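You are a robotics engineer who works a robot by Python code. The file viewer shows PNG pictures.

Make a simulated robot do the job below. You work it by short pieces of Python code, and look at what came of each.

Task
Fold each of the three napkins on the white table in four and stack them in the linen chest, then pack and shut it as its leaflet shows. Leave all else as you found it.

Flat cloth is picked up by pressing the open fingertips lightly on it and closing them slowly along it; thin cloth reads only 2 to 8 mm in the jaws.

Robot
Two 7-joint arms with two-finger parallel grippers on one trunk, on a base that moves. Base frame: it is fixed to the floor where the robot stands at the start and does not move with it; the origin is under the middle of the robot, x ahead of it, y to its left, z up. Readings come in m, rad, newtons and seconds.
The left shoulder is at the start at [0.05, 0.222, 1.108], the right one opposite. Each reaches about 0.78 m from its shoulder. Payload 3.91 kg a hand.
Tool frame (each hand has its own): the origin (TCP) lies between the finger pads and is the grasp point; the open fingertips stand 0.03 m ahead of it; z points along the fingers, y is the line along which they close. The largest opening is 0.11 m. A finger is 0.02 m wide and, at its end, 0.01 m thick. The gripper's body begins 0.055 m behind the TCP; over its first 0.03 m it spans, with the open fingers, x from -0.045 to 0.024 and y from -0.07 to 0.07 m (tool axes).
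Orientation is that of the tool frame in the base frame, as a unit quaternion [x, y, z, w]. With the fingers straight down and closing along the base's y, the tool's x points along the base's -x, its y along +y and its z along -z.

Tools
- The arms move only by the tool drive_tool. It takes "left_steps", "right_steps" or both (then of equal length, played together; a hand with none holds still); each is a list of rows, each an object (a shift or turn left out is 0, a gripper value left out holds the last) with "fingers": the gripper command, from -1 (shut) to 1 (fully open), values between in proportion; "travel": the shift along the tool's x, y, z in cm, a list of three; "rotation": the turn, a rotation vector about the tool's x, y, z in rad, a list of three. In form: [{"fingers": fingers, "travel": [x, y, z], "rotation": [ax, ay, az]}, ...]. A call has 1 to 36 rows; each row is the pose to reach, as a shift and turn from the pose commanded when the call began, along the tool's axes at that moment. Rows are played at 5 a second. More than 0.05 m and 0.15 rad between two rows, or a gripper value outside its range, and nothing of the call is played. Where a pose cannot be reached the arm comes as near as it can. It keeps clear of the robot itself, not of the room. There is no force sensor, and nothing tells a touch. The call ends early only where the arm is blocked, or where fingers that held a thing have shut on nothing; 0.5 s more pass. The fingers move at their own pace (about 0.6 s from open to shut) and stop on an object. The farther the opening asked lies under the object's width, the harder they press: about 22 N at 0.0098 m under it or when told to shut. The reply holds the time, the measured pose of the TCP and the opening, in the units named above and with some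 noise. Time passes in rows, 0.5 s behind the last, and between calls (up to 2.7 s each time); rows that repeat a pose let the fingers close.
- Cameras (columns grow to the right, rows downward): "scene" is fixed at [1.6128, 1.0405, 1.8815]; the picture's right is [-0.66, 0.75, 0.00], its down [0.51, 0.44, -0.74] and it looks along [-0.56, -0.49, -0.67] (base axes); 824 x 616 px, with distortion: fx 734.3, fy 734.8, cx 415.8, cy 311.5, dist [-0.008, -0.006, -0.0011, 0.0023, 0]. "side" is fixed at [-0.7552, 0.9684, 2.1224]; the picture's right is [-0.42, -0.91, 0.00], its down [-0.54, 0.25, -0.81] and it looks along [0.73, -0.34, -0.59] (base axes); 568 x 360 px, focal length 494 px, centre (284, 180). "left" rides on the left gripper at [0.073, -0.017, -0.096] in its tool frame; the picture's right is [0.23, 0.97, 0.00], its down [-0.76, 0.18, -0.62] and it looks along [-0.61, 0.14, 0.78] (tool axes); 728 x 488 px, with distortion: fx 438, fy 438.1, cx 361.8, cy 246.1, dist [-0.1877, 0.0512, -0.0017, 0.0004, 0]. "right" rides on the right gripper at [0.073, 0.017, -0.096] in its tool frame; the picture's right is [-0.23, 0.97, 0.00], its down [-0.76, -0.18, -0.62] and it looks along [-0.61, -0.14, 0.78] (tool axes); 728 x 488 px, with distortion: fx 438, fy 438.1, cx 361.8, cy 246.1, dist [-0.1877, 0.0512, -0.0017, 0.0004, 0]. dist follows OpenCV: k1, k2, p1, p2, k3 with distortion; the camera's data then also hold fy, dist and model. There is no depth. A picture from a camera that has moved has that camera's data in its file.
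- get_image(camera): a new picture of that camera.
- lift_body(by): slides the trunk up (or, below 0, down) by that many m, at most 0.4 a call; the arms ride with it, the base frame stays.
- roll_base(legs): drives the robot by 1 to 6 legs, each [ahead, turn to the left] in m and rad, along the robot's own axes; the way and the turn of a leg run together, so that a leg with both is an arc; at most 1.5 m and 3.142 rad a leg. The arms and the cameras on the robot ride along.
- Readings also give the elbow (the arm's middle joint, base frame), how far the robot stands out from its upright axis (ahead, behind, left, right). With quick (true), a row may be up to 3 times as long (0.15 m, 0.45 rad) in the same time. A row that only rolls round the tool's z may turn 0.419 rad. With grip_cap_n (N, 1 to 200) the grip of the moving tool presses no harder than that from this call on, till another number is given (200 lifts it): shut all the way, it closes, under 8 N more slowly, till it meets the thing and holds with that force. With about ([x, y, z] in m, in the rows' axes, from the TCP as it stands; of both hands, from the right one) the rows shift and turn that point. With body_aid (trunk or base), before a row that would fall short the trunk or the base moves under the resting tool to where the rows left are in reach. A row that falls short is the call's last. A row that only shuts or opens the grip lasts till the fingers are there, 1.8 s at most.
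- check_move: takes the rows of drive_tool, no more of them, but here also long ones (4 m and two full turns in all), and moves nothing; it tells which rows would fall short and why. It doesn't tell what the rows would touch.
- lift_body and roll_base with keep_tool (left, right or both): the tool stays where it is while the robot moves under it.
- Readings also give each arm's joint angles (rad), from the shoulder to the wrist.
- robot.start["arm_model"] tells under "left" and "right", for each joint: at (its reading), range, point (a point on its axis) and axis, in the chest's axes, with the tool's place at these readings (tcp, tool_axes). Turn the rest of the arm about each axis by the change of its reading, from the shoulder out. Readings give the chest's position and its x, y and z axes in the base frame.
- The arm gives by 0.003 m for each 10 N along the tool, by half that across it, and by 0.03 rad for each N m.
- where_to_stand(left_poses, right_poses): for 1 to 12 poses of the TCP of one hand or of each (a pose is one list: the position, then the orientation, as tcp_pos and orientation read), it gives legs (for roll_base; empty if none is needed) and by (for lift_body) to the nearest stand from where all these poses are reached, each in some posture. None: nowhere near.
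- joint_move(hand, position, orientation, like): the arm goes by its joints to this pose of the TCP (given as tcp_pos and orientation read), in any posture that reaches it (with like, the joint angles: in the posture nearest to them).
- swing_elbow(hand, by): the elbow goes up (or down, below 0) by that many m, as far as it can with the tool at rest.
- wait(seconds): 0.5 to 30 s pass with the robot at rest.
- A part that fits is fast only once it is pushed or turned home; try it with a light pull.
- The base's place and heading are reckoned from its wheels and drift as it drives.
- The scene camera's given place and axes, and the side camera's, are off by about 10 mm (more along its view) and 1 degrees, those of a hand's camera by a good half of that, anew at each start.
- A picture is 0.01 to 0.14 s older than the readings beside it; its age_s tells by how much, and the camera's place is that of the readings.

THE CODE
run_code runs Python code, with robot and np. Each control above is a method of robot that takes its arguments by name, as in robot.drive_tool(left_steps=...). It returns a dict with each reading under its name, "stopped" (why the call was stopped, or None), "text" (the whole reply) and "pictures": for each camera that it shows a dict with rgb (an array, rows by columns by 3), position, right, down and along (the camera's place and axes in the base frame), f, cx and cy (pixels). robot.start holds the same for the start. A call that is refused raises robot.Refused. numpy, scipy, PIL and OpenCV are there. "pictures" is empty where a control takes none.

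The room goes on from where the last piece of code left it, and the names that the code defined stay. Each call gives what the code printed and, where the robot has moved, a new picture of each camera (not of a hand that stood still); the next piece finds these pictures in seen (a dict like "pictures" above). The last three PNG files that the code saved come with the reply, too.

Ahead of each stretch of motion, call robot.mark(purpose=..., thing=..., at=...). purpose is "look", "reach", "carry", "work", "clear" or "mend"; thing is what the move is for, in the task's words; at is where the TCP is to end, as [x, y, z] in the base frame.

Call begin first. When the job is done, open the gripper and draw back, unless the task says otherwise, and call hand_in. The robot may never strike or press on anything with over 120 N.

Request:
begin()

```text
The code runs in /workdir/runs/start0.
clock: 0.0
left_tcp_pos: [0.3581, 0.2972, 0.9589]
left_orientation: [0.0, 1.0, 0.001, -0.001]
left_opening: 0.1099
left_joint angles: [-0.541, 2.105, 0.489, 2.126, 1.908, -1.246, 0.766]
left_elbow: [0.147, 0.474, 1.235]
right_tcp_pos: [0.4669, -0.3918, 0.9655]
right_orientation: [0.0, 1.0, 0.0, 0.0]
right_opening: 0.1099
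right_joint angles: [1.328, 1.087, -1.072, 1.517, -1.702, 1.845, -2.758]
right_elbow: [0.202, -0.478, 1.08]
trunk travel left (down, up): [-0.35, 0.133]
robot x, y, heading: [-0.0016, -0.0011, -0.0]
stands out: [0.51, 0.29, 0.55, 0.54]
chest position: [0.0, -0.0, 1.1077]
chest axes: [[1.0, 0.0, 0.0], [0.0, 1.0, 0.0], [0.0, 0.0, 1.0]]
at 0 s; pictures: scene, right, left, side
```

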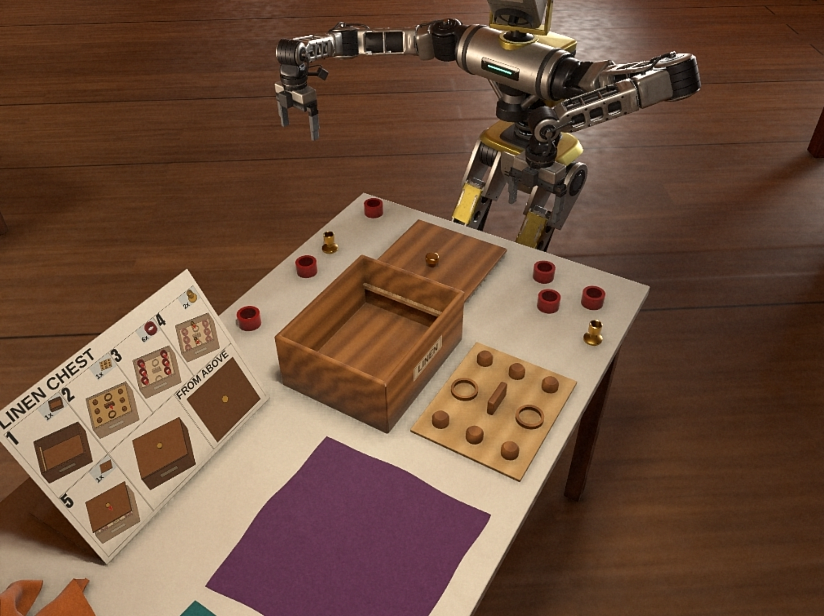

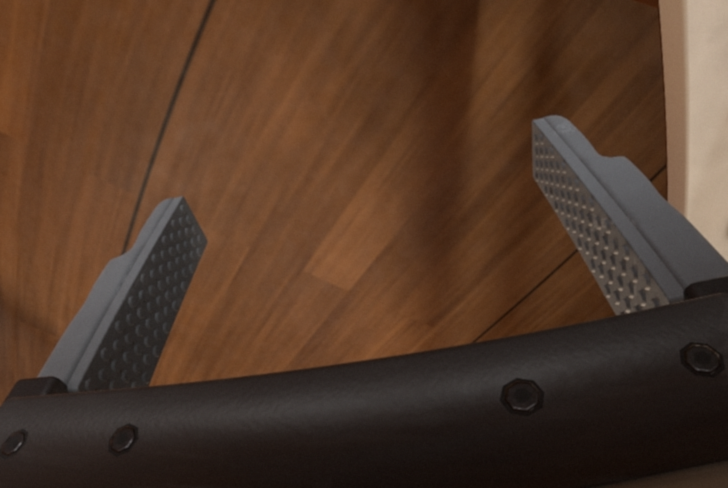

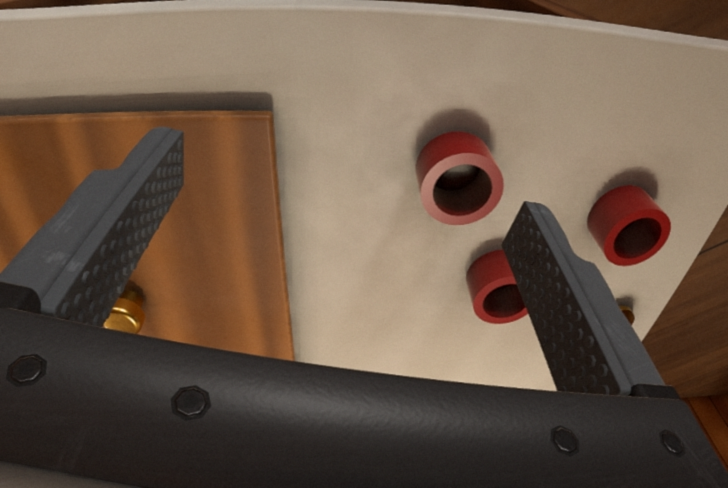

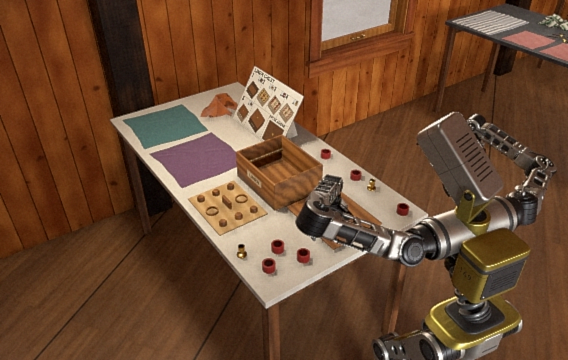

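```python
import numpy as np, cv2, json
from PIL import Image
S=robot.start
print(S.keys())
for k,v in S['pictures'].items():
    print(k,{a:(b if a!='rgb' else b.shape) for a,b in v.items()})
print(json.dumps(S['arm_model'],default=str)[:5000])
def crop(img,box,s,name):
    im=Image.fromarray(img).crop(box)
    im=im.resize((int(im.width*s),int(im.height*s)),Image.BICUBIC); im.save(name)
crop(S['pictures']['scene']['rgb'],(0,255,285,575),4,'a.png')
crop(S['pictures']['scene']['rgb'],(220,180,660,500),3,'b.png')
crop(S['pictures']['side']['rgb'],(90,50,440,320),4,'c.png')
```

```text
dict_keys(['stopped', 'text', 'clock', 'left_tcp_pos', 'left_orientation', 'left_opening', 'left_joint angles', 'left_elbow', 'right_tcp_pos', 'right_orientation', 'right_opening', 'right_joint angles', 'right_elbow', 'trunk travel left (down, up)', 'robot x, y, heading', 'stands out', 'chest position', 'chest axes', 'pictures', 'arm_model'])
scene {'position': array([1.6128, 1.0405, 1.8815]), 'right': array([-0.6574,  0.7536,  0.    ]), 'down': array([ 0.5069,  0.4421, -0.74  ]), 'along': array([-0.5576, -0.4865, -0.6726]), 'f': 734.3, 'cx': 415.8, 'cy': 311.5, 'fy': 734.8, 'dist': array([-0.008 , -0.006 , -0.0011,  0.0023,  0.    ]), 'model': 'radial', 'age_s': 0.087, 'rgb': (616, 824, 3)}
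right {'position': array([ 0.3935, -0.3751,  1.0615]), 'right': array([ 2.293e-01,  9.734e-01, -3.000e-04]), 'down': array([ 0.7604, -0.1789,  0.6242]), 'along': array([ 0.6076, -0.1434, -0.7812]), 'f': 438.0, 'cx': 361.8, 'cy': 246.1, 'fy': 438.1, 'dist': array([-0.1877,  0.0512, -0.0017,  0.0004,  0.    ]), 'model': 'radial', 'age_s': 0.079, 'rgb': (488, 728, 3)}
left {'position': array([0.2859, 0.2811, 1.0542]), 'right': array([-0.226 ,  0.9741,  0.0014]), 'down': array([0.7622, 0.176 , 0.623 ]), 'along': array([ 0.6067,  0.1418, -0.7822]), 'f': 438.0, 'cx': 361.8, 'cy': 246.1, 'fy': 438.1, 'dist': array([-0.1877,  0.0512, -0.0017,  0.0004,  0.    ]), 'model': 'radial', 'age_s': 0.076, 'rgb': (488, 728, 3)}
side {'position': array([-0.7552,  0.9684,  2.1224]), 'right': array([-0.4182, -0.9084,  0.    ]), 'down': array([-0.5383,  0.2478, -0.8055]), 'along': array([ 0.7317, -0.3369, -0.5926]), 'f': 494.5, 'cx': 284.0, 'cy': 180.0, 'age_s': 0.093, 'rgb': (360, 568, 3)}
{"left": {"at": [-0.54035, 2.10469, 0.48782, 2.12581, 1.90764, -1.24529, 0.76672], "range": [[-1.15192, 2.96706], [-0.40143, 2.56563], [-2.56563, 2.56563], [0.03491, 2.51327], [-2.86234, 2.86234], [-2.00713, 2.00713], [-3.00197, 3.00197]], "point": [[0.05, 0.1578, 0.0], [0.05, 0.2222, 0.0], [0.0734, 0.2991, 0.039], [0.1472, 0.4736, 0.1277], [0.2247, 0.4253, 0.1043], [0.3583, 0.2967, 0.0412], [0.3583, 0.2969, -0.0138]], "axis": [[0.0, -1.0, 0.0], [0.8575, 0.0, -0.5145], [-0.2618, -0.8608, -0.4364], [0.0107, 0.4496, -0.8932], [-0.6822, 0.6564, 0.3222], [-0.6936, -0.7204, -0.001], [0.0012, -0.0025, 1.0]], "slides": [false, false, false, false, false, false, false], "tcp": [0.3581, 0.2972, -0.1488], "tool_axes": [[-1.0, -0.0002, 0.0012], [-0.0002, 1.0, 0.0025], [-0.0012, 0.0025, -1.0]]}, "right": {"at": [1.32767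, 1.08717, -1.07146, 1.51721, -1.70239, 1.84464, -2.75727], "range": [[-1.15192, 2.96706], [-0.40143, 2.56563], [-2.56563, 2.56563], [0.03491, 2.51327], [-2.86234, 2.86234], [-2.00713, 2.00713], [-3.00197, 3.00197]], "point": [[0.05, -0.1578, 0.0], [0.05, -0.2222, 0.0], [0.0903, -0.3013, -0.01], [0.2017, -0.4775, -0.0278], [0.2921, -0.4624, -0.0053], [0.4669, -0.3919, 0.0478], [0.4669, -0.3919, -0.0072]], "axis": [[0.0, -1.0, 0.0], [-0.2408, 0.0, -0.9706], [0.4514, -0.8853, -0.112], [-0.2, -0.2227, 0.9541], [0.8925, 0.3603, 0.2712], [-0.3744, 0.9273, 0.0004], [0.0006, 0.0006, -1.0]], "slides": [false, false, false, false, false, false, false], "tcp": [0.467, -0.3918, -0.1422], "tool_axes": [[-1.0, 0.0006, -0.0006], [0.0006, 1.0, 0.0006], [0.0006, 0.0006, -1.0]]}}
at 0 s; pictures: a.png, b.png, c.png
```

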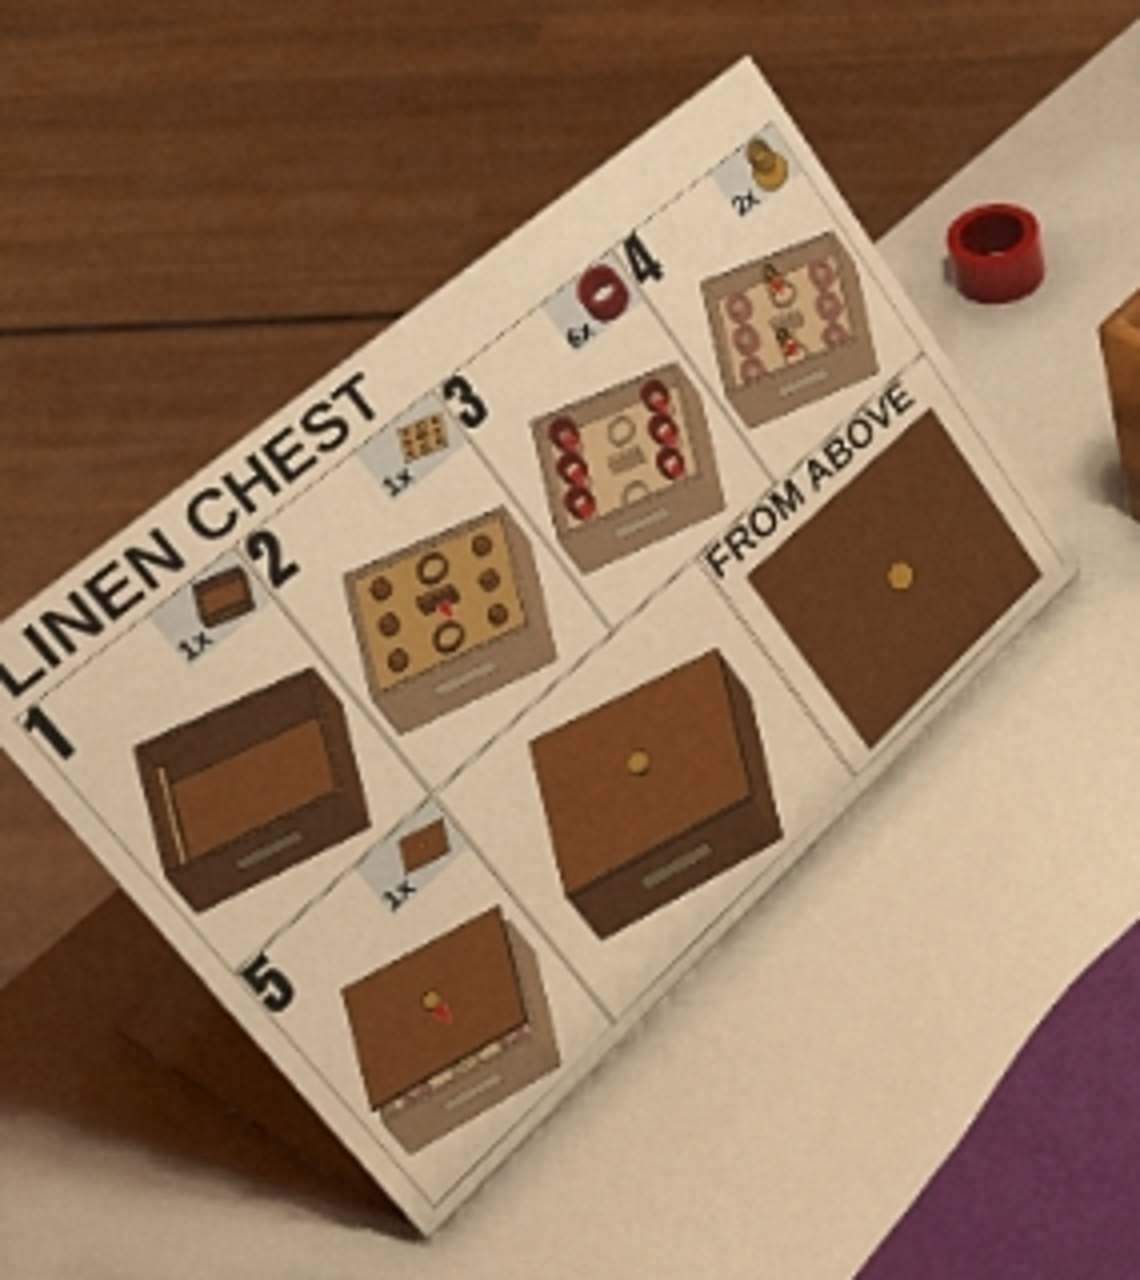

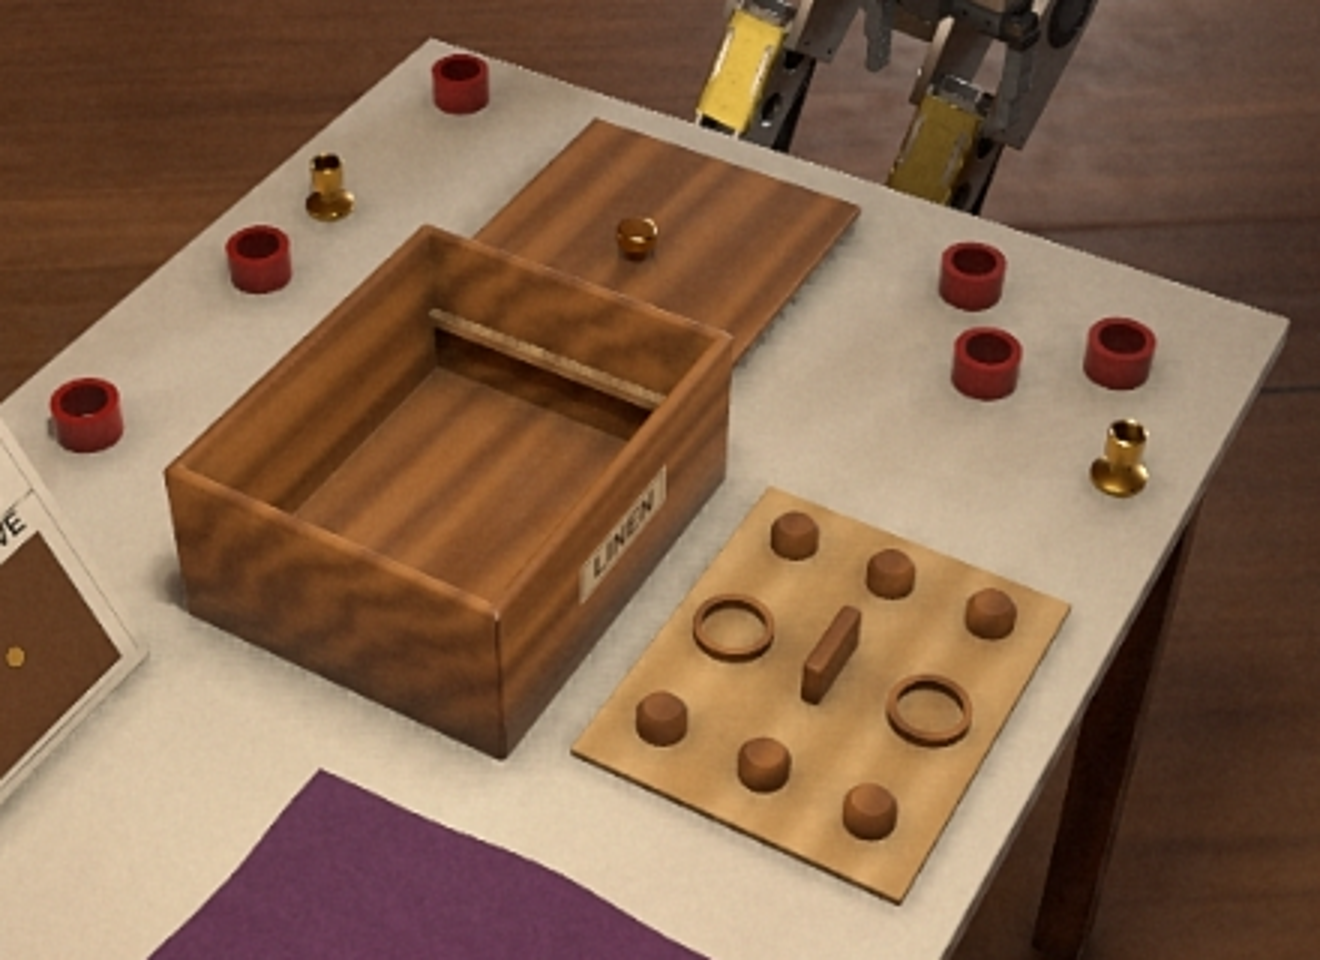

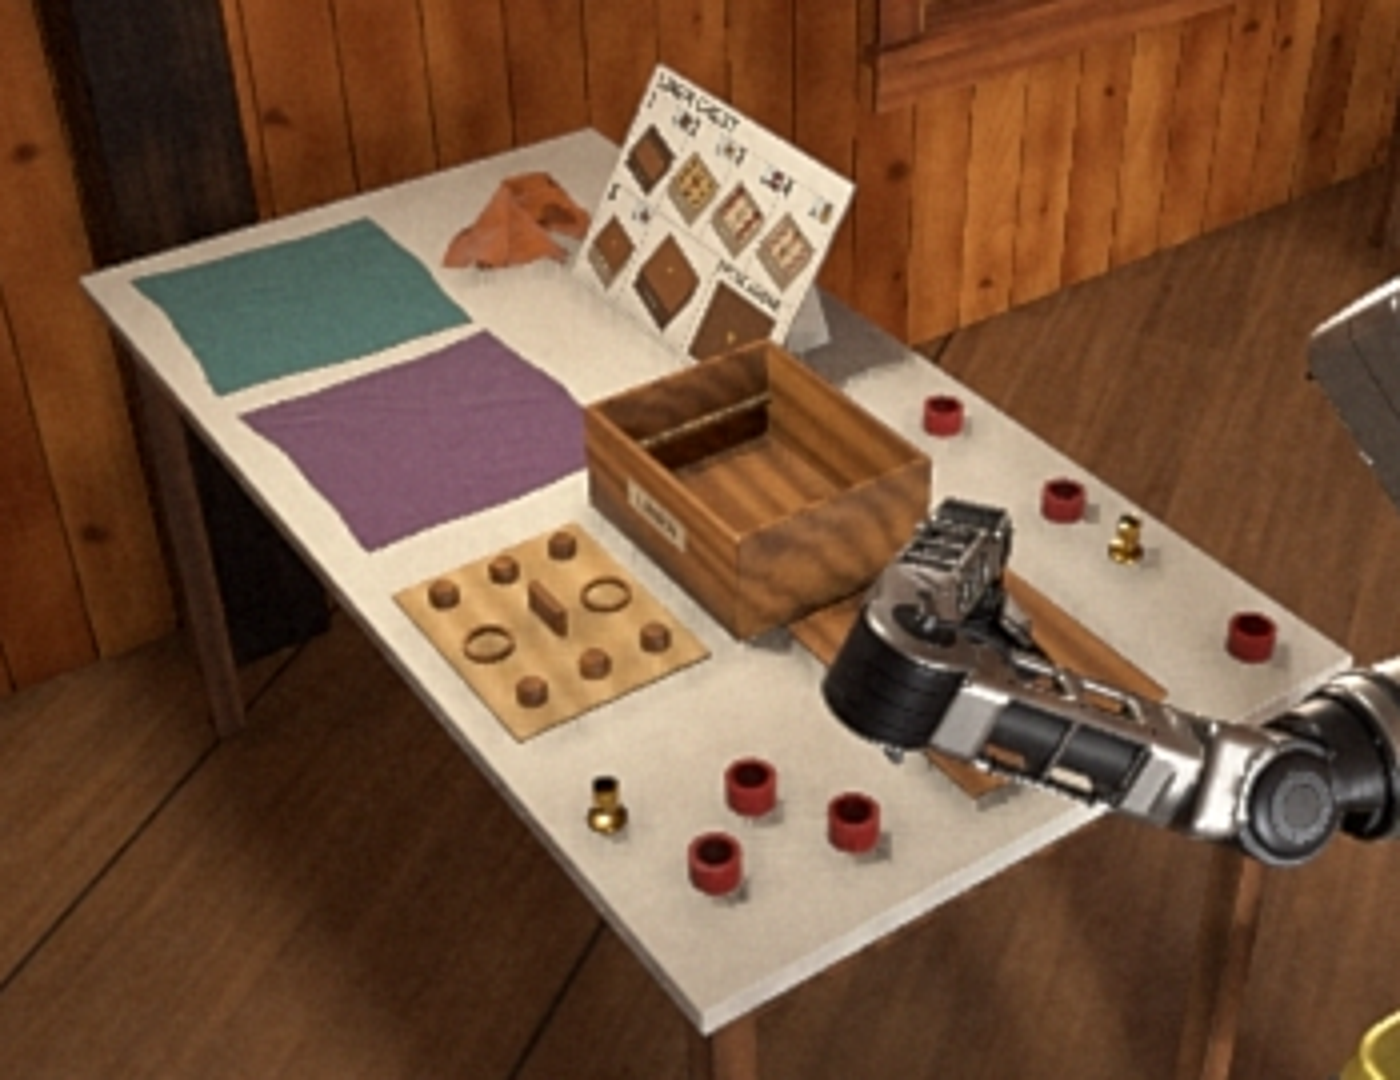

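```python
from scipy.spatial.transform import Rotation as Rot
from scipy.optimize import least_squares
np.set_printoptions(precision=4,suppress=True,linewidth=160)
def KD(c):
    K=np.array([[c['f'],0,c['cx']],[0,c.get('fy',c['f']),c['cy']],[0,0,1.]])
    return K,np.array(c.get('dist',np.zeros(5)),float)
def RC(c):
    M=np.array([c['right'],c['down'],c['along']],float)
    u,s,vt=np.linalg.svd(M); return u@vt
def ray(c,uv):
    K,D=KD(c)
    uv=np.array(uv,float).reshape(-1,1,2)
    n=cv2.undistortPointsIter(uv,K,D,None,None,(3,100,1e-10)).reshape(-1,2)
    d=np.c_[n,np.ones(len(n))]@RC(c)
    return d/np.linalg.norm(d,axis=1)[:,None]
def onz(c,uv,z):
    d=ray(c,uv); p=np.array(c['position'])
    r=p+d*((z-p[2])/d[:,2])[:,None]
    return r[0] if np.ndim(uv)==1 else r
def proj(c,P):
    K,D=KD(c); P2=np.array(P,float).reshape(-1,3)
    q=(P2-np.array(c['position']))@RC(c).T
    uv,_=cv2.projectPoints(q,np.zeros(3),np.zeros(3),K,D)
    uv=uv.reshape(-1,2)
    return uv[0] if np.ndim(P)==1 else uv
def tri(obs):
    A=np.zeros((3,3));b=np.zeros(3);L=[]
    for c,uv in obs:
        d=ray(c,uv)[0];p=np.array(c['position']);M=np.eye(3)-np.outer(d,d);A+=M;b+=M@p;L.append((M,p))
    x=np.linalg.solve(A,b)
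    return x,[round(float(np.linalg.norm(M@(x-p))),4) for M,p in L]
P0=S['pictures'];sc,sd,lf=P0['scene'],P0['side'],P0['left']
B=lambda u,v:(220+u/3-.33,180+v/3-.33)
C=lambda u,v:(90+u/4-.37,50+v/4-.37)
pairs={'tblNL':(B(1289,318),C(705,1020)),'tblNR':(B(431,38),C(1352,660)),
'trayNL':(B(1071,606),C(520,741)),'trayFL':(B(901,903),C(394,597)),'trayFR':(B(571,752),C(580,524)),'trayNR':(B(771,487),C(710,656)),
'chFL':(B(498,616),C(585,408)),'chNL':(B(732,335),C(740,540)),'chNR':(B(424,224),C(931,460)),'chFR':(B(165,468),C(768,340)),
'purNR':(B(320,770),C(590,466)),'purNL':((490,515),C(369,551)),'purFR':((206,586),C(487,331)),'tealNR':((196,601),C(470,322)),
'r1':(B(973,260),C(854,805)),'r2':(B(1121,335),C(715,846)),'r3':(B(987,346),C(751,773)),'r4':(B(460,68),C(1252,624)),'r5':(B(259,243),C(1064,489)),'r6':(B(86,397),C(944,406)),
'leafTR':((187,269),C(855,186))}
for k,(a,b) in pairs.items():
    print(k,*tri([(sc,a),(sd,b)]))
for k,a,b in [('r1',B(973,260),(462,188)),('r2',B(1121,335),(637,238)),('lid',B(860,207),(272,112))]:
    print(k,*tri([(sc,a),(lf,b)]))
```

```text
tblNL [0.2719 0.5771 0.7799] [0.0149, 0.0149]
tblNR [ 0.4158 -0.2117  0.7787] [0.0207, 0.0207]
trayNL [0.6533 0.6137 0.7939] [0.017, 0.017]
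trayFL [0.923  0.6645 0.7963] [0.0176, 0.0176]
trayFR [0.9625 0.4395 0.7931] [0.0201, 0.0201]
trayNR [0.6923 0.3931 0.7927] [0.0168, 0.0168]
chFL [0.9925 0.4121 0.9237] [0.0181, 0.0181]
chNL [0.7005 0.3556 0.9218] [0.0195, 0.0195]
chNR [0.7459 0.1117 0.9192] [0.0189, 0.0189]
chFR [1.0375 0.1682 0.9228] [0.0178, 0.0178]
purNR [1.0813 0.3619 0.7944] [0.0055, 0.0055]
purNL [1.0134 0.6668 0.7967] [0.0172, 0.0172]
purFR [1.408  0.4032 0.7937] [0.0196, 0.0196]
tealNR [1.4342 0.4159 0.7976] [0.0177, 0.0177]
r1 [0.4113 0.37   0.8182] [0.0193, 0.0193]
r2 [0.4178 0.506  0.8198] [0.0173, 0.0173]
r3 [0.4914 0.4371 0.8185] [0.0174, 0.0174]
r4 [ 0.4724 -0.12    0.8155] [0.0215, 0.0215]
r5 [ 0.7569 -0.0679  0.8181] [0.0214, 0.0214]
r6 [ 0.9635 -0.0274  0.8191] [0.0207, 0.0207]
leafTR [1.104  0.0262 1.0547] [0.0212, 0.0212]
r1 [0.412  0.3828 0.8084] [0.0046, 0.0046]
r2 [0.4184 0.5227 0.8145] [0.0001, 0.0001]
lid [0.3933 0.2582 0.7911] [0.0095, 0.0095]
at 0 s; pictures: none, as the robot has not moved
```

```python
r=robot.get_image(camera='side')
print(r.keys(), r.get('clock'), r['text'])
def grab(cam,n=1):
    L=[robot.get_image(camera=cam)['pictures'][cam] for _ in range(n)]
    c=dict(L[-1]); c['rgb']=np.clip(np.mean([l['rgb'].astype(float) for l in L],0)+.5,0,255).astype(np.uint8)
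    for k in ('position','right','down','along'): c[k]=np.mean([l[k] for l in L],0)
    return c
sc0=grab('scene',6); sd0=grab('side',6); lf0=grab('left',4); rt0=grab('right',4)
crop(sd0['rgb'],(0,0,568,360),2.8,'a.png')
crop(sd0['rgb'],(180,60,310,150),10,'b.png')
crop(sc0['rgb'],(250,0,720,260),3.3,'c.png')
```

```text
dict_keys(['stopped', 'text', 'taken', 'pictures']) None taken
at 0 s; pictures: a.png, b.png, c.png
```

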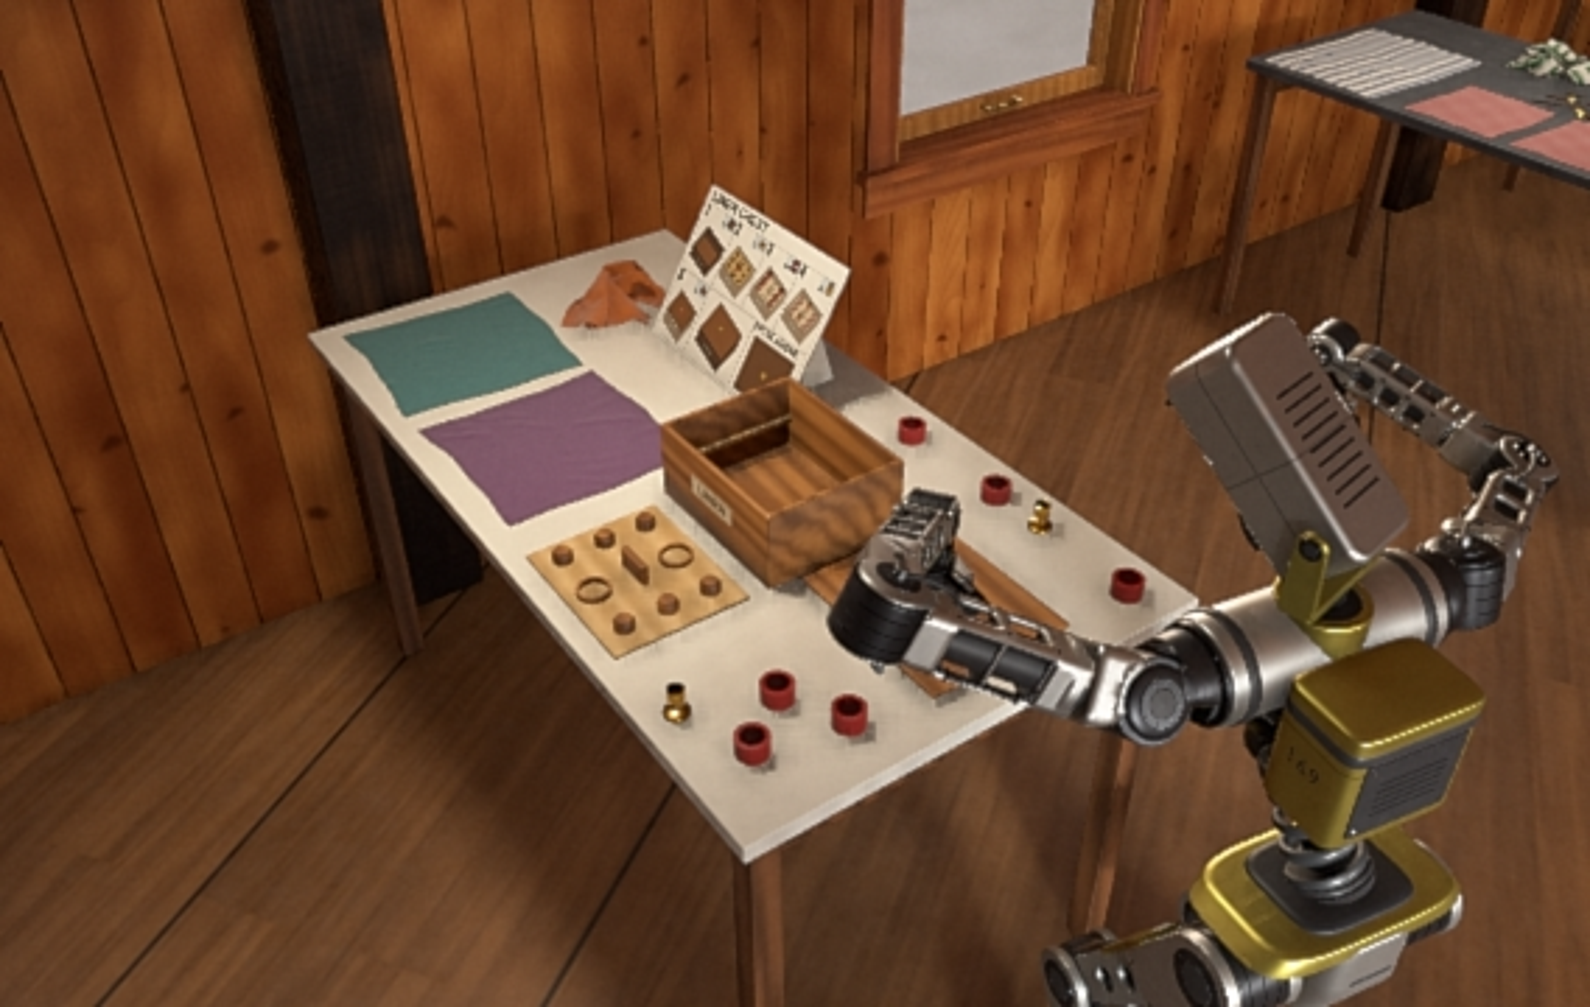

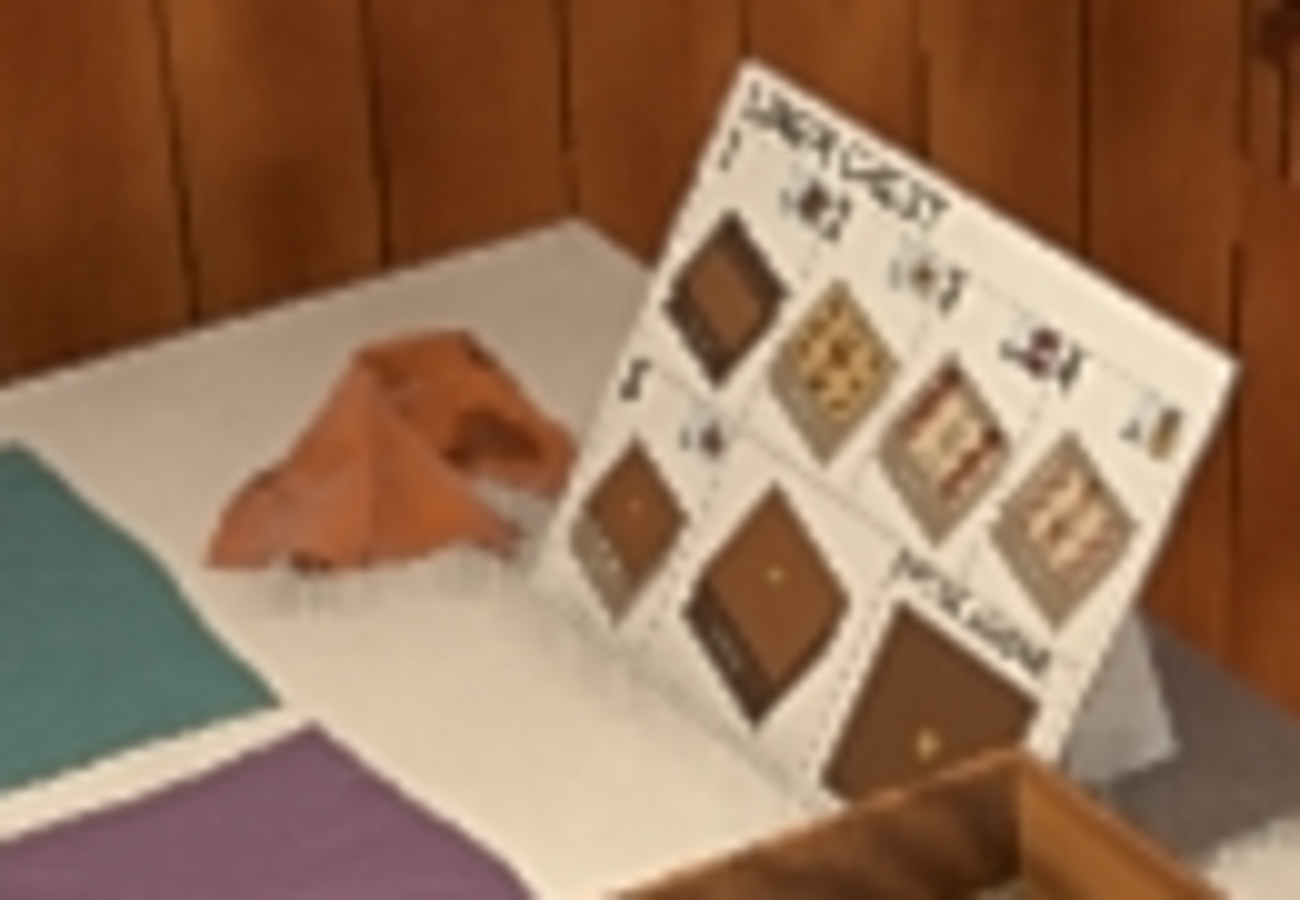

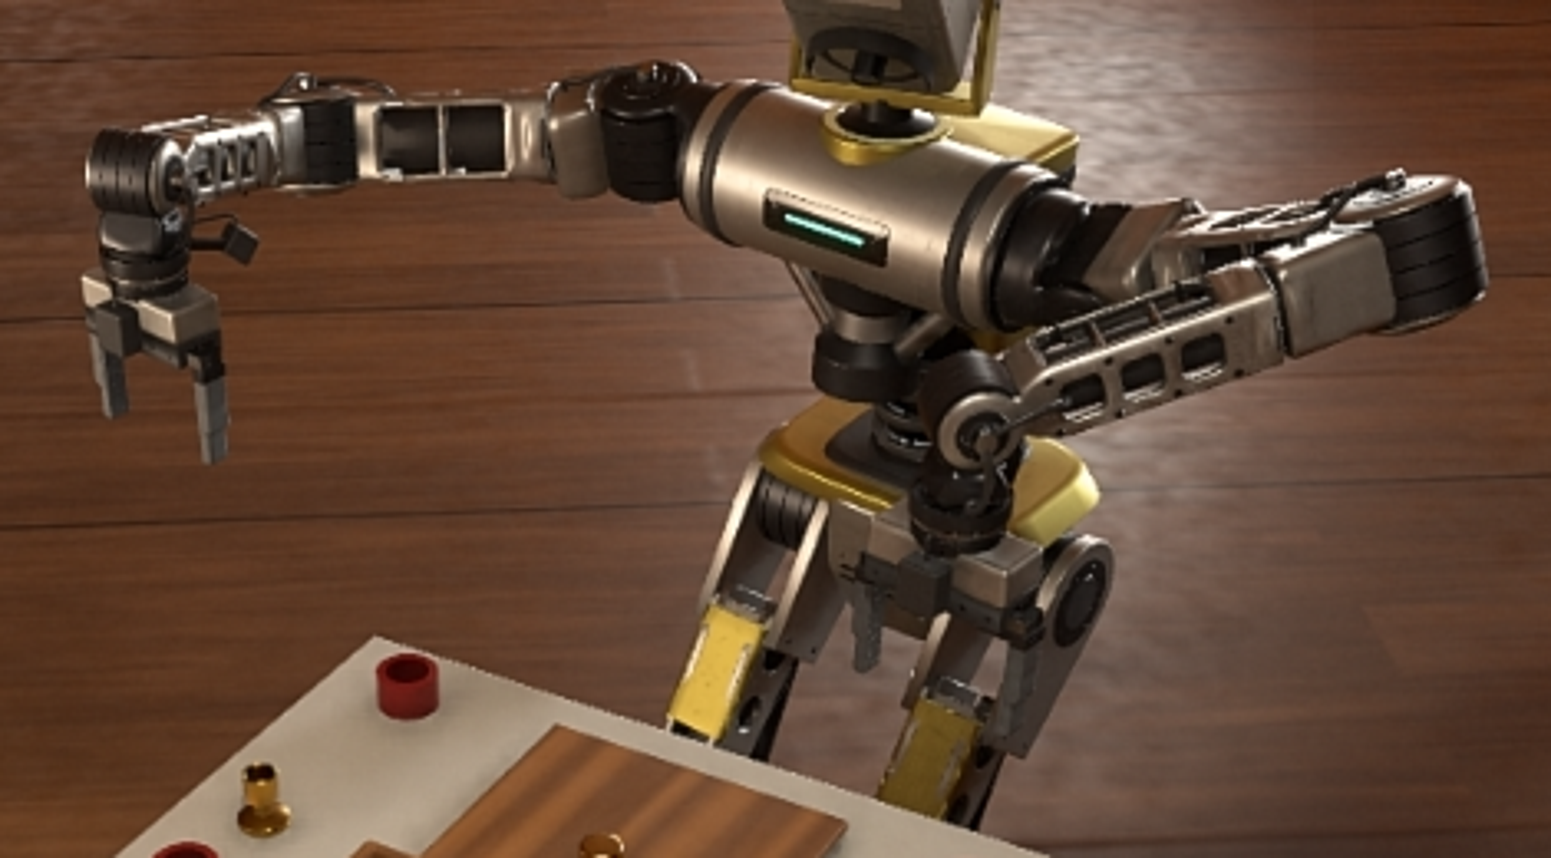

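```python
def adj(c,x):
    d=dict(c); R=RC(c)@Rot.from_rotvec(x[3:6]).as_matrix().T
    d['position']=np.array(c['position'])+x[:3]; d['right'],d['down'],d['along']=R; return d
Cc=lambda u,v:(250+u/3.3-.35,v/3.3-.35)
A2=lambda u,v:(u/2.8-.32,v/2.8-.32)
known=[((0.4669,-0.3918-.06,0.9355),Cc(117,413)),((0.4669,-0.3918+.06,0.9355),Cc(215,459)),((0.3581,0.2972-.06,0.9289),Cc(866,667)),((0.3581,0.2972+.06,0.9289),Cc(1013,722))]
pts={k:{'sc':a,'sd':b} for k,(a,b) in pairs.items() if k!='purNR'}
pts['r1']['lf']=(462,188);pts['r2']['lf']=(637,238);pts['lidNL']={'sc':B(860,207),'lf':(272,112),'sd':C(977,797)}
lvl={'tblNL':0,'tblNR':0,'trayNL':1,'trayFL':1,'trayFR':1,'trayNR':1,'chFL':2,'chNL':2,'chNR':2,'chFR':2,'purNL':3,'purFR':3,'tealNR':3,**{f'r{i}':4 for i in range(1,7)}}
names=list(pts); cams0={'sc':sc0,'sd':sd0,'lf':lf0}
X0=np.array([tri([(cams0[c],uv) for c,uv in pts[n].items()])[0] for n in names])
def res(x):
    cs={k:adj(cams0[k],x[6*i:6*i+6]) for i,k in enumerate(cams0)}
    zs=x[18:23];X=x[23:].reshape(-1,3);r=[]
    for i,k in enumerate(cams0):
        f=.6 if k=='lf' else 1
        r+=list(x[6*i:6*i+3]/(.008*f))+list(x[6*i+3:6*i+6]/(.012*f))
    for n,p in zip(names,X):
        for c,uv in pts[n].items(): r+=list((proj(cs[c],p)-uv)/(1.5 if c=='lf' else .6))
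        if n in lvl: r.append((p[2]-zs[lvl[n]])/.0007)
    for p,uv in known: r+=list((proj(cs['sc'],np.array(p))-uv)/.8)
    r.append((zs[3]-zs[0]-.003)/.002)
    return np.array(r)
o=least_squares(res,np.r_[np.zeros(18),[.78,.79,.92,.785,.815],X0.ravel()],loss='soft_l1')
print(o.cost,o.x[:18].reshape(3,6),o.x[18:23])
for n,p in zip(names,o.x[23:].reshape(-1,3)): print(n,p)
SC=adj(sc0,o.x[:6]);SD=adj(sd0,o.x[6:12]); scx=o.x[:6].copy(); sdx=o.x[6:12].copy()
zt=o.x[18]
for n,uv in dict(FL=A2(309,334),FR=A2(666,229),tFL=A2(345,336),tNL=A2(403,416),tFR=A2(512,292),tNR=A2(582,365),pFL=A2(419,432),orange=A2(615,300)).items(): print(n,onz(SD,uv,zt))
print('floor wall',onz(SD,[A2(0,724),A2(370,583),A2(905,380),A2(1210,272),A2(420,603),A2(482,580),A2(412,652)],0))
```

```text
12.156472651035624 [[ 0.0034 -0.0008  0.0061 -0.0098  0.008   0.0036]
 [ 0.0026 -0.0004 -0.0014  0.001   0.0044  0.0079]
 [-0.0004 -0.0011 -0.001  -0.0007  0.0008 -0.0029]] [0.7939 0.8001 0.9297 0.7977 0.8293]
tblNL [0.2636 0.5743 0.7937]
tblNR [ 0.4162 -0.2098  0.794 ]
trayNL [0.6433 0.6124 0.8002]
trayFL [0.914  0.665  0.8001]
trayFR [0.9571 0.4424 0.8   ]
trayNR [0.6851 0.3913 0.8002]
chFL [0.9878 0.4138 0.9296]
chNL [0.6954 0.3567 0.9297]
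chNR [0.7441 0.1135 0.9296]
chFR [1.0347 0.1694 0.9297]
purNL [1.0041 0.6667 0.7978]
purFR [1.4036 0.4076 0.7976]
tealNR [1.4293 0.4168 0.7978]
r1 [0.403  0.3687 0.8291]
r2 [0.4093 0.5045 0.8295]
r3 [0.4844 0.4361 0.8292]
r4 [ 0.4721 -0.1179  0.8294]
r5 [ 0.7558 -0.0647  0.8293]
r6 [ 0.9621 -0.0234  0.8293]
leafTR [1.1043 0.0325 1.0618]
lidNL [0.3872 0.2504 0.8118]
FL [1.7649 0.8615 0.7939]
FR [1.9206 0.0752 0.7939]
tFL [1.7286 0.7996 0.7939]
tNL [1.399  0.7553 0.7939]
tFR [1.7724 0.4601 0.7939]
tNR [1.4378 0.4162 0.7939]
pFL [1.3366 0.7404 0.7939]
orange [1.6545 0.2804 0.7939]
floor wall [[ 1.8323  1.6491  0.    ]
 [ 1.9827  0.8486  0.    ]
 [ 2.2791 -0.7502  0.    ]
 [ 2.4709 -1.9965  0.    ]
 [ 1.8606  0.7553  0.    ]
 [ 1.8841  0.6021  0.    ]
 [ 1.6991  0.8075  0.    ]]
at 0 s; pictures: none, as the robot has not moved
```

```python
TH=np.radians(10.9-90); OW=np.array([0.2636,0.5743,0])
RW=Rot.from_euler('z',TH).as_matrix()
def toW(p): return (np.array(p)-OW)@RW
def camW(c):
    d=dict(c); d['position']=toW(c['position'])
    for k in('right','down','along'): d[k]=np.array(c[k])@RW
    return d
SCW=camW(SC);SDW=camW(SD)
for n,p in zip(names,o.x[23:].reshape(-1,3)): print(n,toW(p))
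def top(c,z,xr,yr,ppm=1000,name=None,grid=.05,img=None):
    # picture: up = +x, left = +y
    xs=np.arange(xr[1],xr[0],-1/ppm); ys=np.arange(yr[1],yr[0],-1/ppm)
    Y,X=np.meshgrid(ys,xs)
    q=(np.c_[X.ravel(),Y.ravel(),np.full(X.size,z)]-c['position'])@RC(c).T
    K,D=KD(c); a=q[:,0]/q[:,2];b=q[:,1]/q[:,2];r2=a*a+b*b
    k=1+D[0]*r2+D[1]*r2*r2
    u=K[0,0]*(a*k+2*D[2]*a*b+D[3]*(r2+2*a*a))+K[0,2]; v=K[1,1]*(b*k+D[2]*(r2+2*b*b)+2*D[3]*a*b)+K[1,2]
    u[(q[:,2]<=0)|(r2>2.2)]=-10
    im=cv2.remap(c['rgb'] if img is None else img,u.reshape(X.shape).astype('f4'),v.reshape(X.shape).astype('f4'),cv2.INTER_CUBIC)
    if grid:
        ov=im.copy()
        for x in np.arange(np.ceil(xr[0]/grid)*grid,xr[1],grid):
            r=int(round((xr[1]-x)*ppm)); cv2.line(ov,(0,r),(im.shape[1],r),(0,255,255),1); cv2.putText(im,f'{x:.2f}',(2,r-2),0,.45,(255,255,0),1);cv2.putText(ov,f'{x:.2f}',(2,r-2),0,.45,(255,255,0),1)
        for y in np.arange(np.ceil(yr[0]/grid)*grid,yr[1],grid):
            r=int(round((yr[1]-y)*ppm)); cv2.line(ov,(r,0),(r,im.shape[0]),(0,255,255),1); cv2.putText(im,f'{y:.2f}',(r+2,12),0,.45,(255,255,0),1);cv2.putText(ov,f'{y:.2f}',(r+2,12),0,.45,(255,255,0),1)
        im=cv2.addWeighted(im,.7,ov,.3,0)
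    if name: Image.fromarray(im).save(name)
    return im
top(SCW,zt+.003,(-.05,.85),(-.05,1.6),900,'a.png',.1);top(SDW,zt+.003,(-.05,.85),(-.05,1.6),900,'b.png',.1)
print(toW([[1.8323,1.6491,0],[2.2791,-0.7502,0],[1.8606,0.7553,0],[1.8841,0.6021,0],[1.6991,0.8075,0],[0,0,0]]))
# leaflet rectified
src=np.float32([[187,269],[269,398],[107,564],[-22,418]])
H=cv2.getPerspectiveTransform(src,np.float32([[1400,0],[1400,1000],[0,1000],[0,0]]))
Image.fromarray(cv2.warpPerspective(sc0['rgb'],H,(1400,1000),flags=cv2.INTER_CUBIC)).save('c.png')
```

```text
tblNL [-0.     -0.      0.7937]
tblNR [0.7988 0.0015 0.794 ]
trayNL [0.0344 0.3801 0.8002]
trayFL [0.034  0.6558 0.8001]
trayFR [0.2606 0.656  0.8   ]
trayNR [0.2594 0.3793 0.8002]
chFL [0.2945 0.6808 0.9296]
chNL [0.2954 0.3828 0.9297]
chNR [0.5433 0.3847 0.9296]
chFR [0.5434 0.6806 0.9297]
purNL [0.0493 0.7446 0.7978]
purFR [0.3792 1.0879 0.7976]
tealNR [0.3751 1.1149 0.7978]
r1 [0.2282 0.0981 0.8291]
r2 [0.0961 0.1299 0.8295]
r3 [0.1775 0.1907 0.8292]
r4 [0.7191 0.0738 0.8294]
r5 [0.7206 0.3624 0.8293]
r6 [0.719  0.5729 0.8293]
leafTR [0.691  0.7231 1.0618]
lidNL [0.3415 0.0601 0.8118]
[[-0.7588  1.7436  0.    ]
 [ 1.6817  1.7287  0.    ]
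 [ 0.1243  1.6024  0.    ]
 [ 0.2791  1.5965  0.    ]
 [ 0.0425  1.4537  0.    ]
 [ 0.5141 -0.3674  0.    ]]
at 0 s; pictures: a.png, b.png, c.png
```

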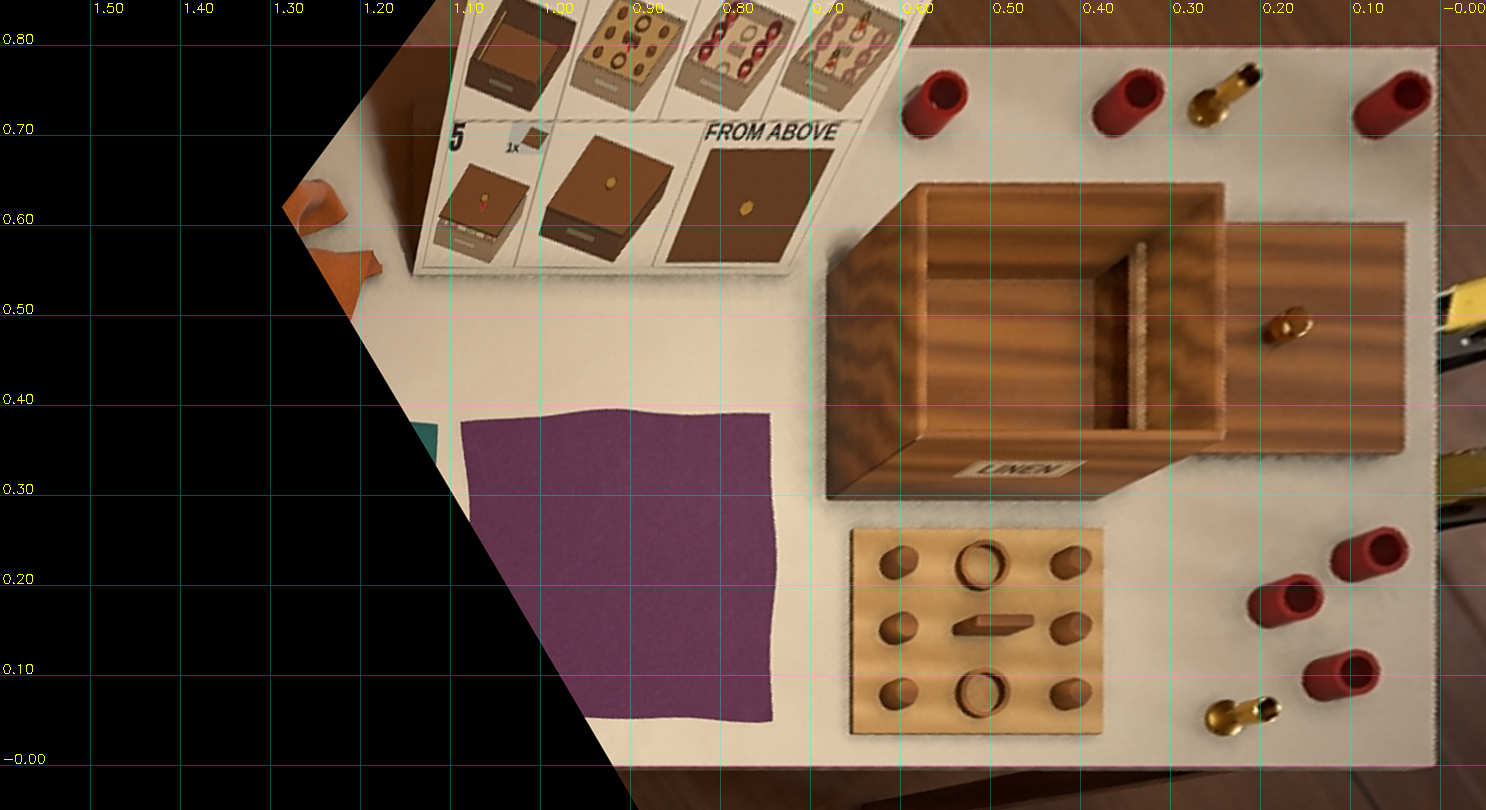

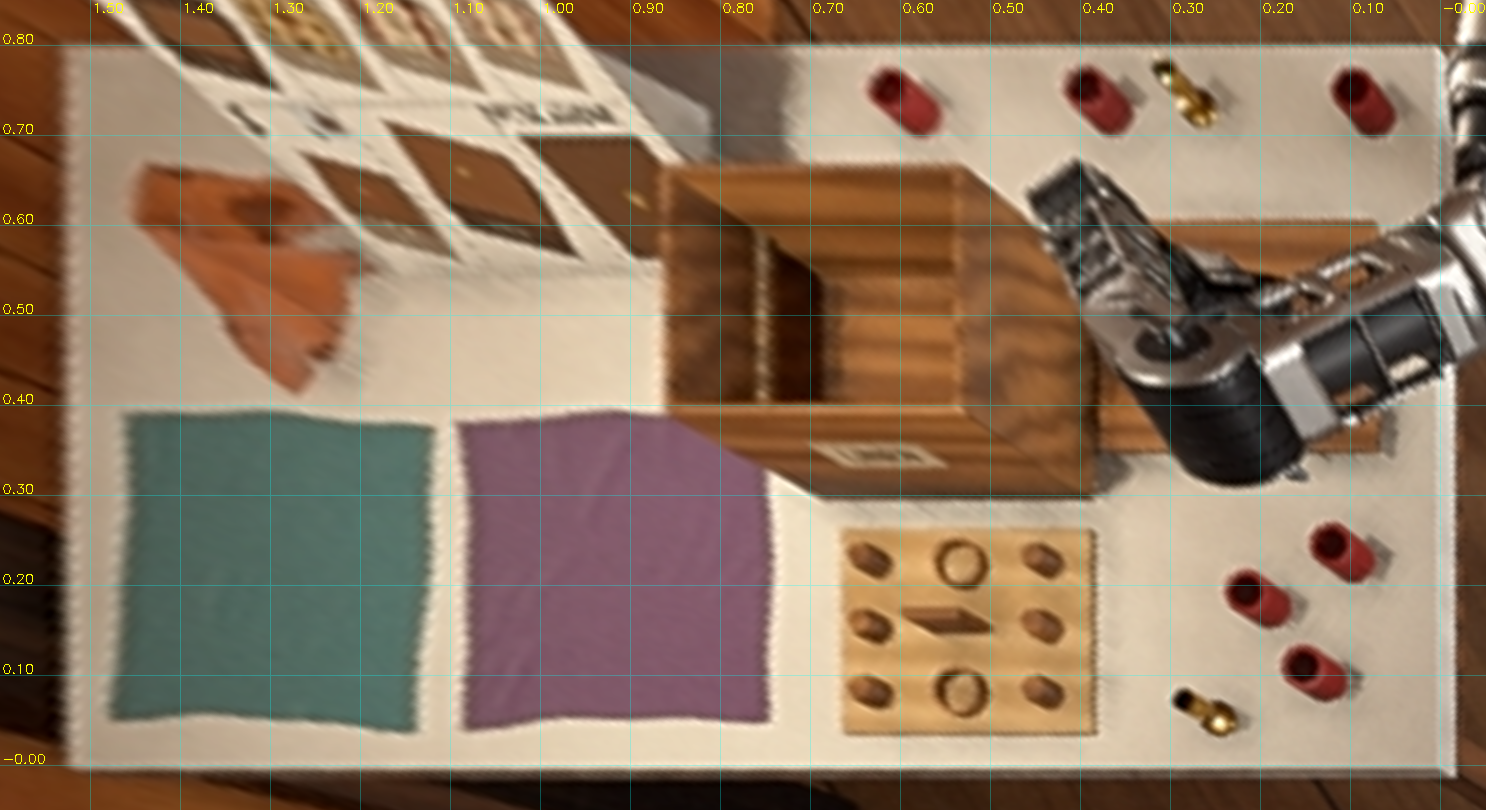

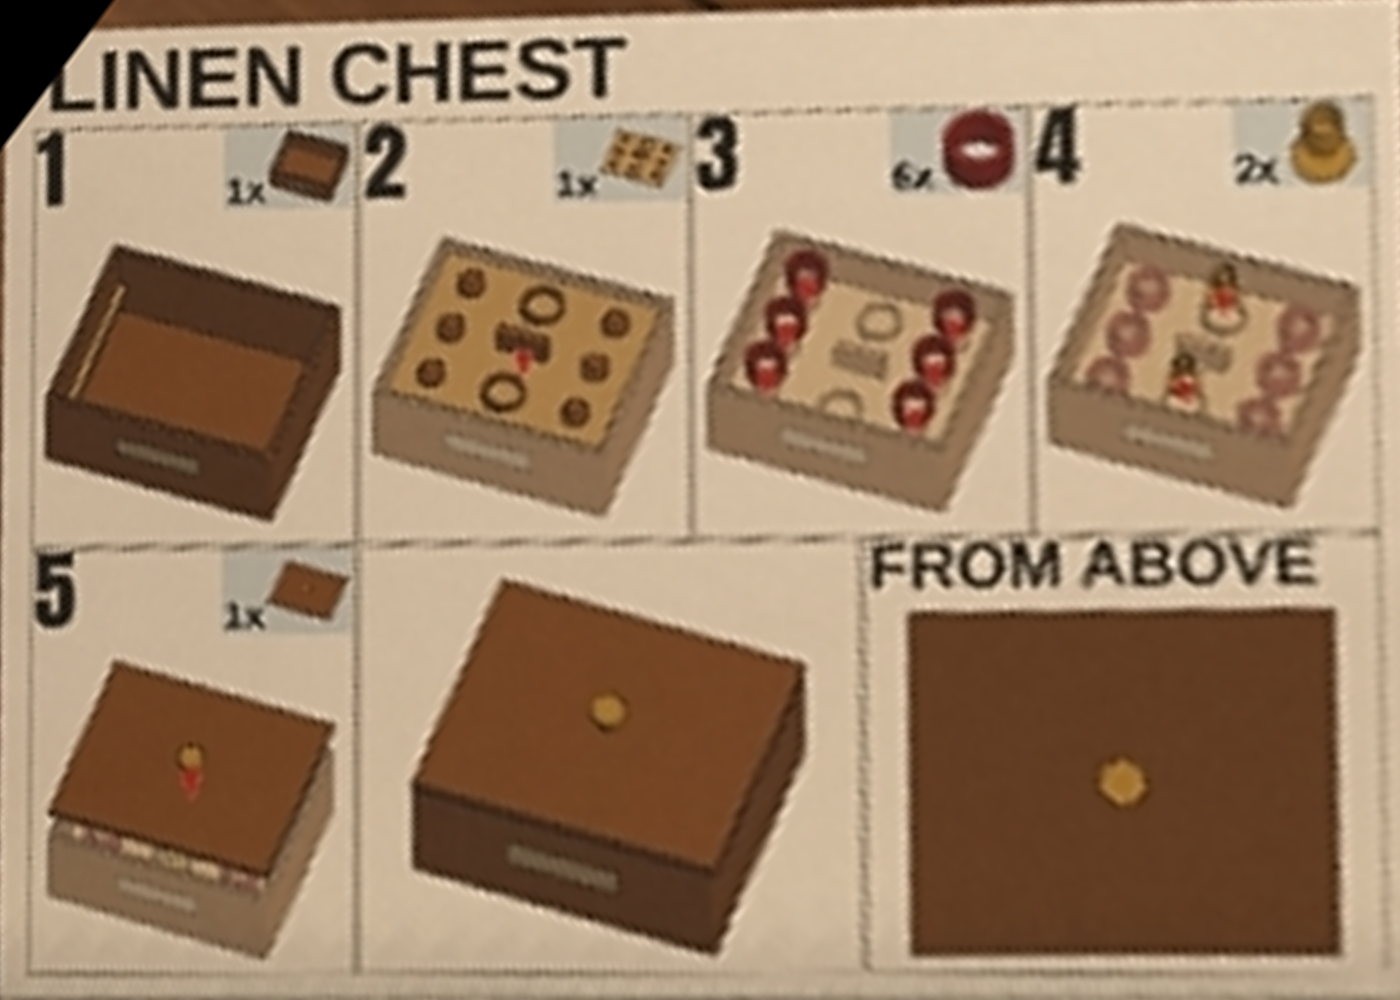

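```python
a=top(SCW,0,(-1.6,2.2),(-2,2),300,None,.5);b=top(SDW,0,(-1.6,2.2),(-2,2),300,None,.5)
Image.fromarray(a).save('a.png');Image.fromarray(b).save('b.png')
AM=S['arm_model']
def fk(h,q):
    m=AM[h]; R=np.eye(3);t=np.zeros(3);pts=[]
    for i in range(7):
        p=np.array(m['point'][i]);ax=np.array(m['axis'][i]);ax=ax/np.linalg.norm(ax)
        pts.append(R@p+t)
        Ri=Rot.from_rotvec(ax*(q[i]-m['at'][i])).as_matrix()
        t=t+R@(p-Ri@p);R=R@Ri
    return R@np.array(m['tcp'])+t,R@np.array(m['tool_axes']).T,np.array(pts)
def fromW(p): return RW@np.array(p)+OW
def Rdown(yaw=0,tilt=0,roll=0):
    # fingers down; yaw about z; tilt>0 swings the fingertips toward +x; roll>0 swings them toward +y
    return Rot.from_euler('y',-tilt).as_matrix()@Rot.from_euler('x',roll).as_matrix()@Rot.from_euler('z',yaw).as_matrix()@np.diag([-1.,1,-1])
def poseB(p,R): return list(fromW(p))+list(Rot.from_matrix(RW@R).as_quat())
r=robot.where_to_stand(left_poses=[poseB((.07,1.07,.824),Rdown()),poseB((.37,1.07,.824),Rdown())],right_poses=[poseB((.07,.76,.824),Rdown()),poseB((.37,.76,.824),Rdown())])
print(r)
```

```text
{'stopped': None, 'text': 'legs: None\nby: None', 'legs': None, 'by': None, 'pictures': {}}
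at 0 s; pictures: scene, side, a.png, b.png
```

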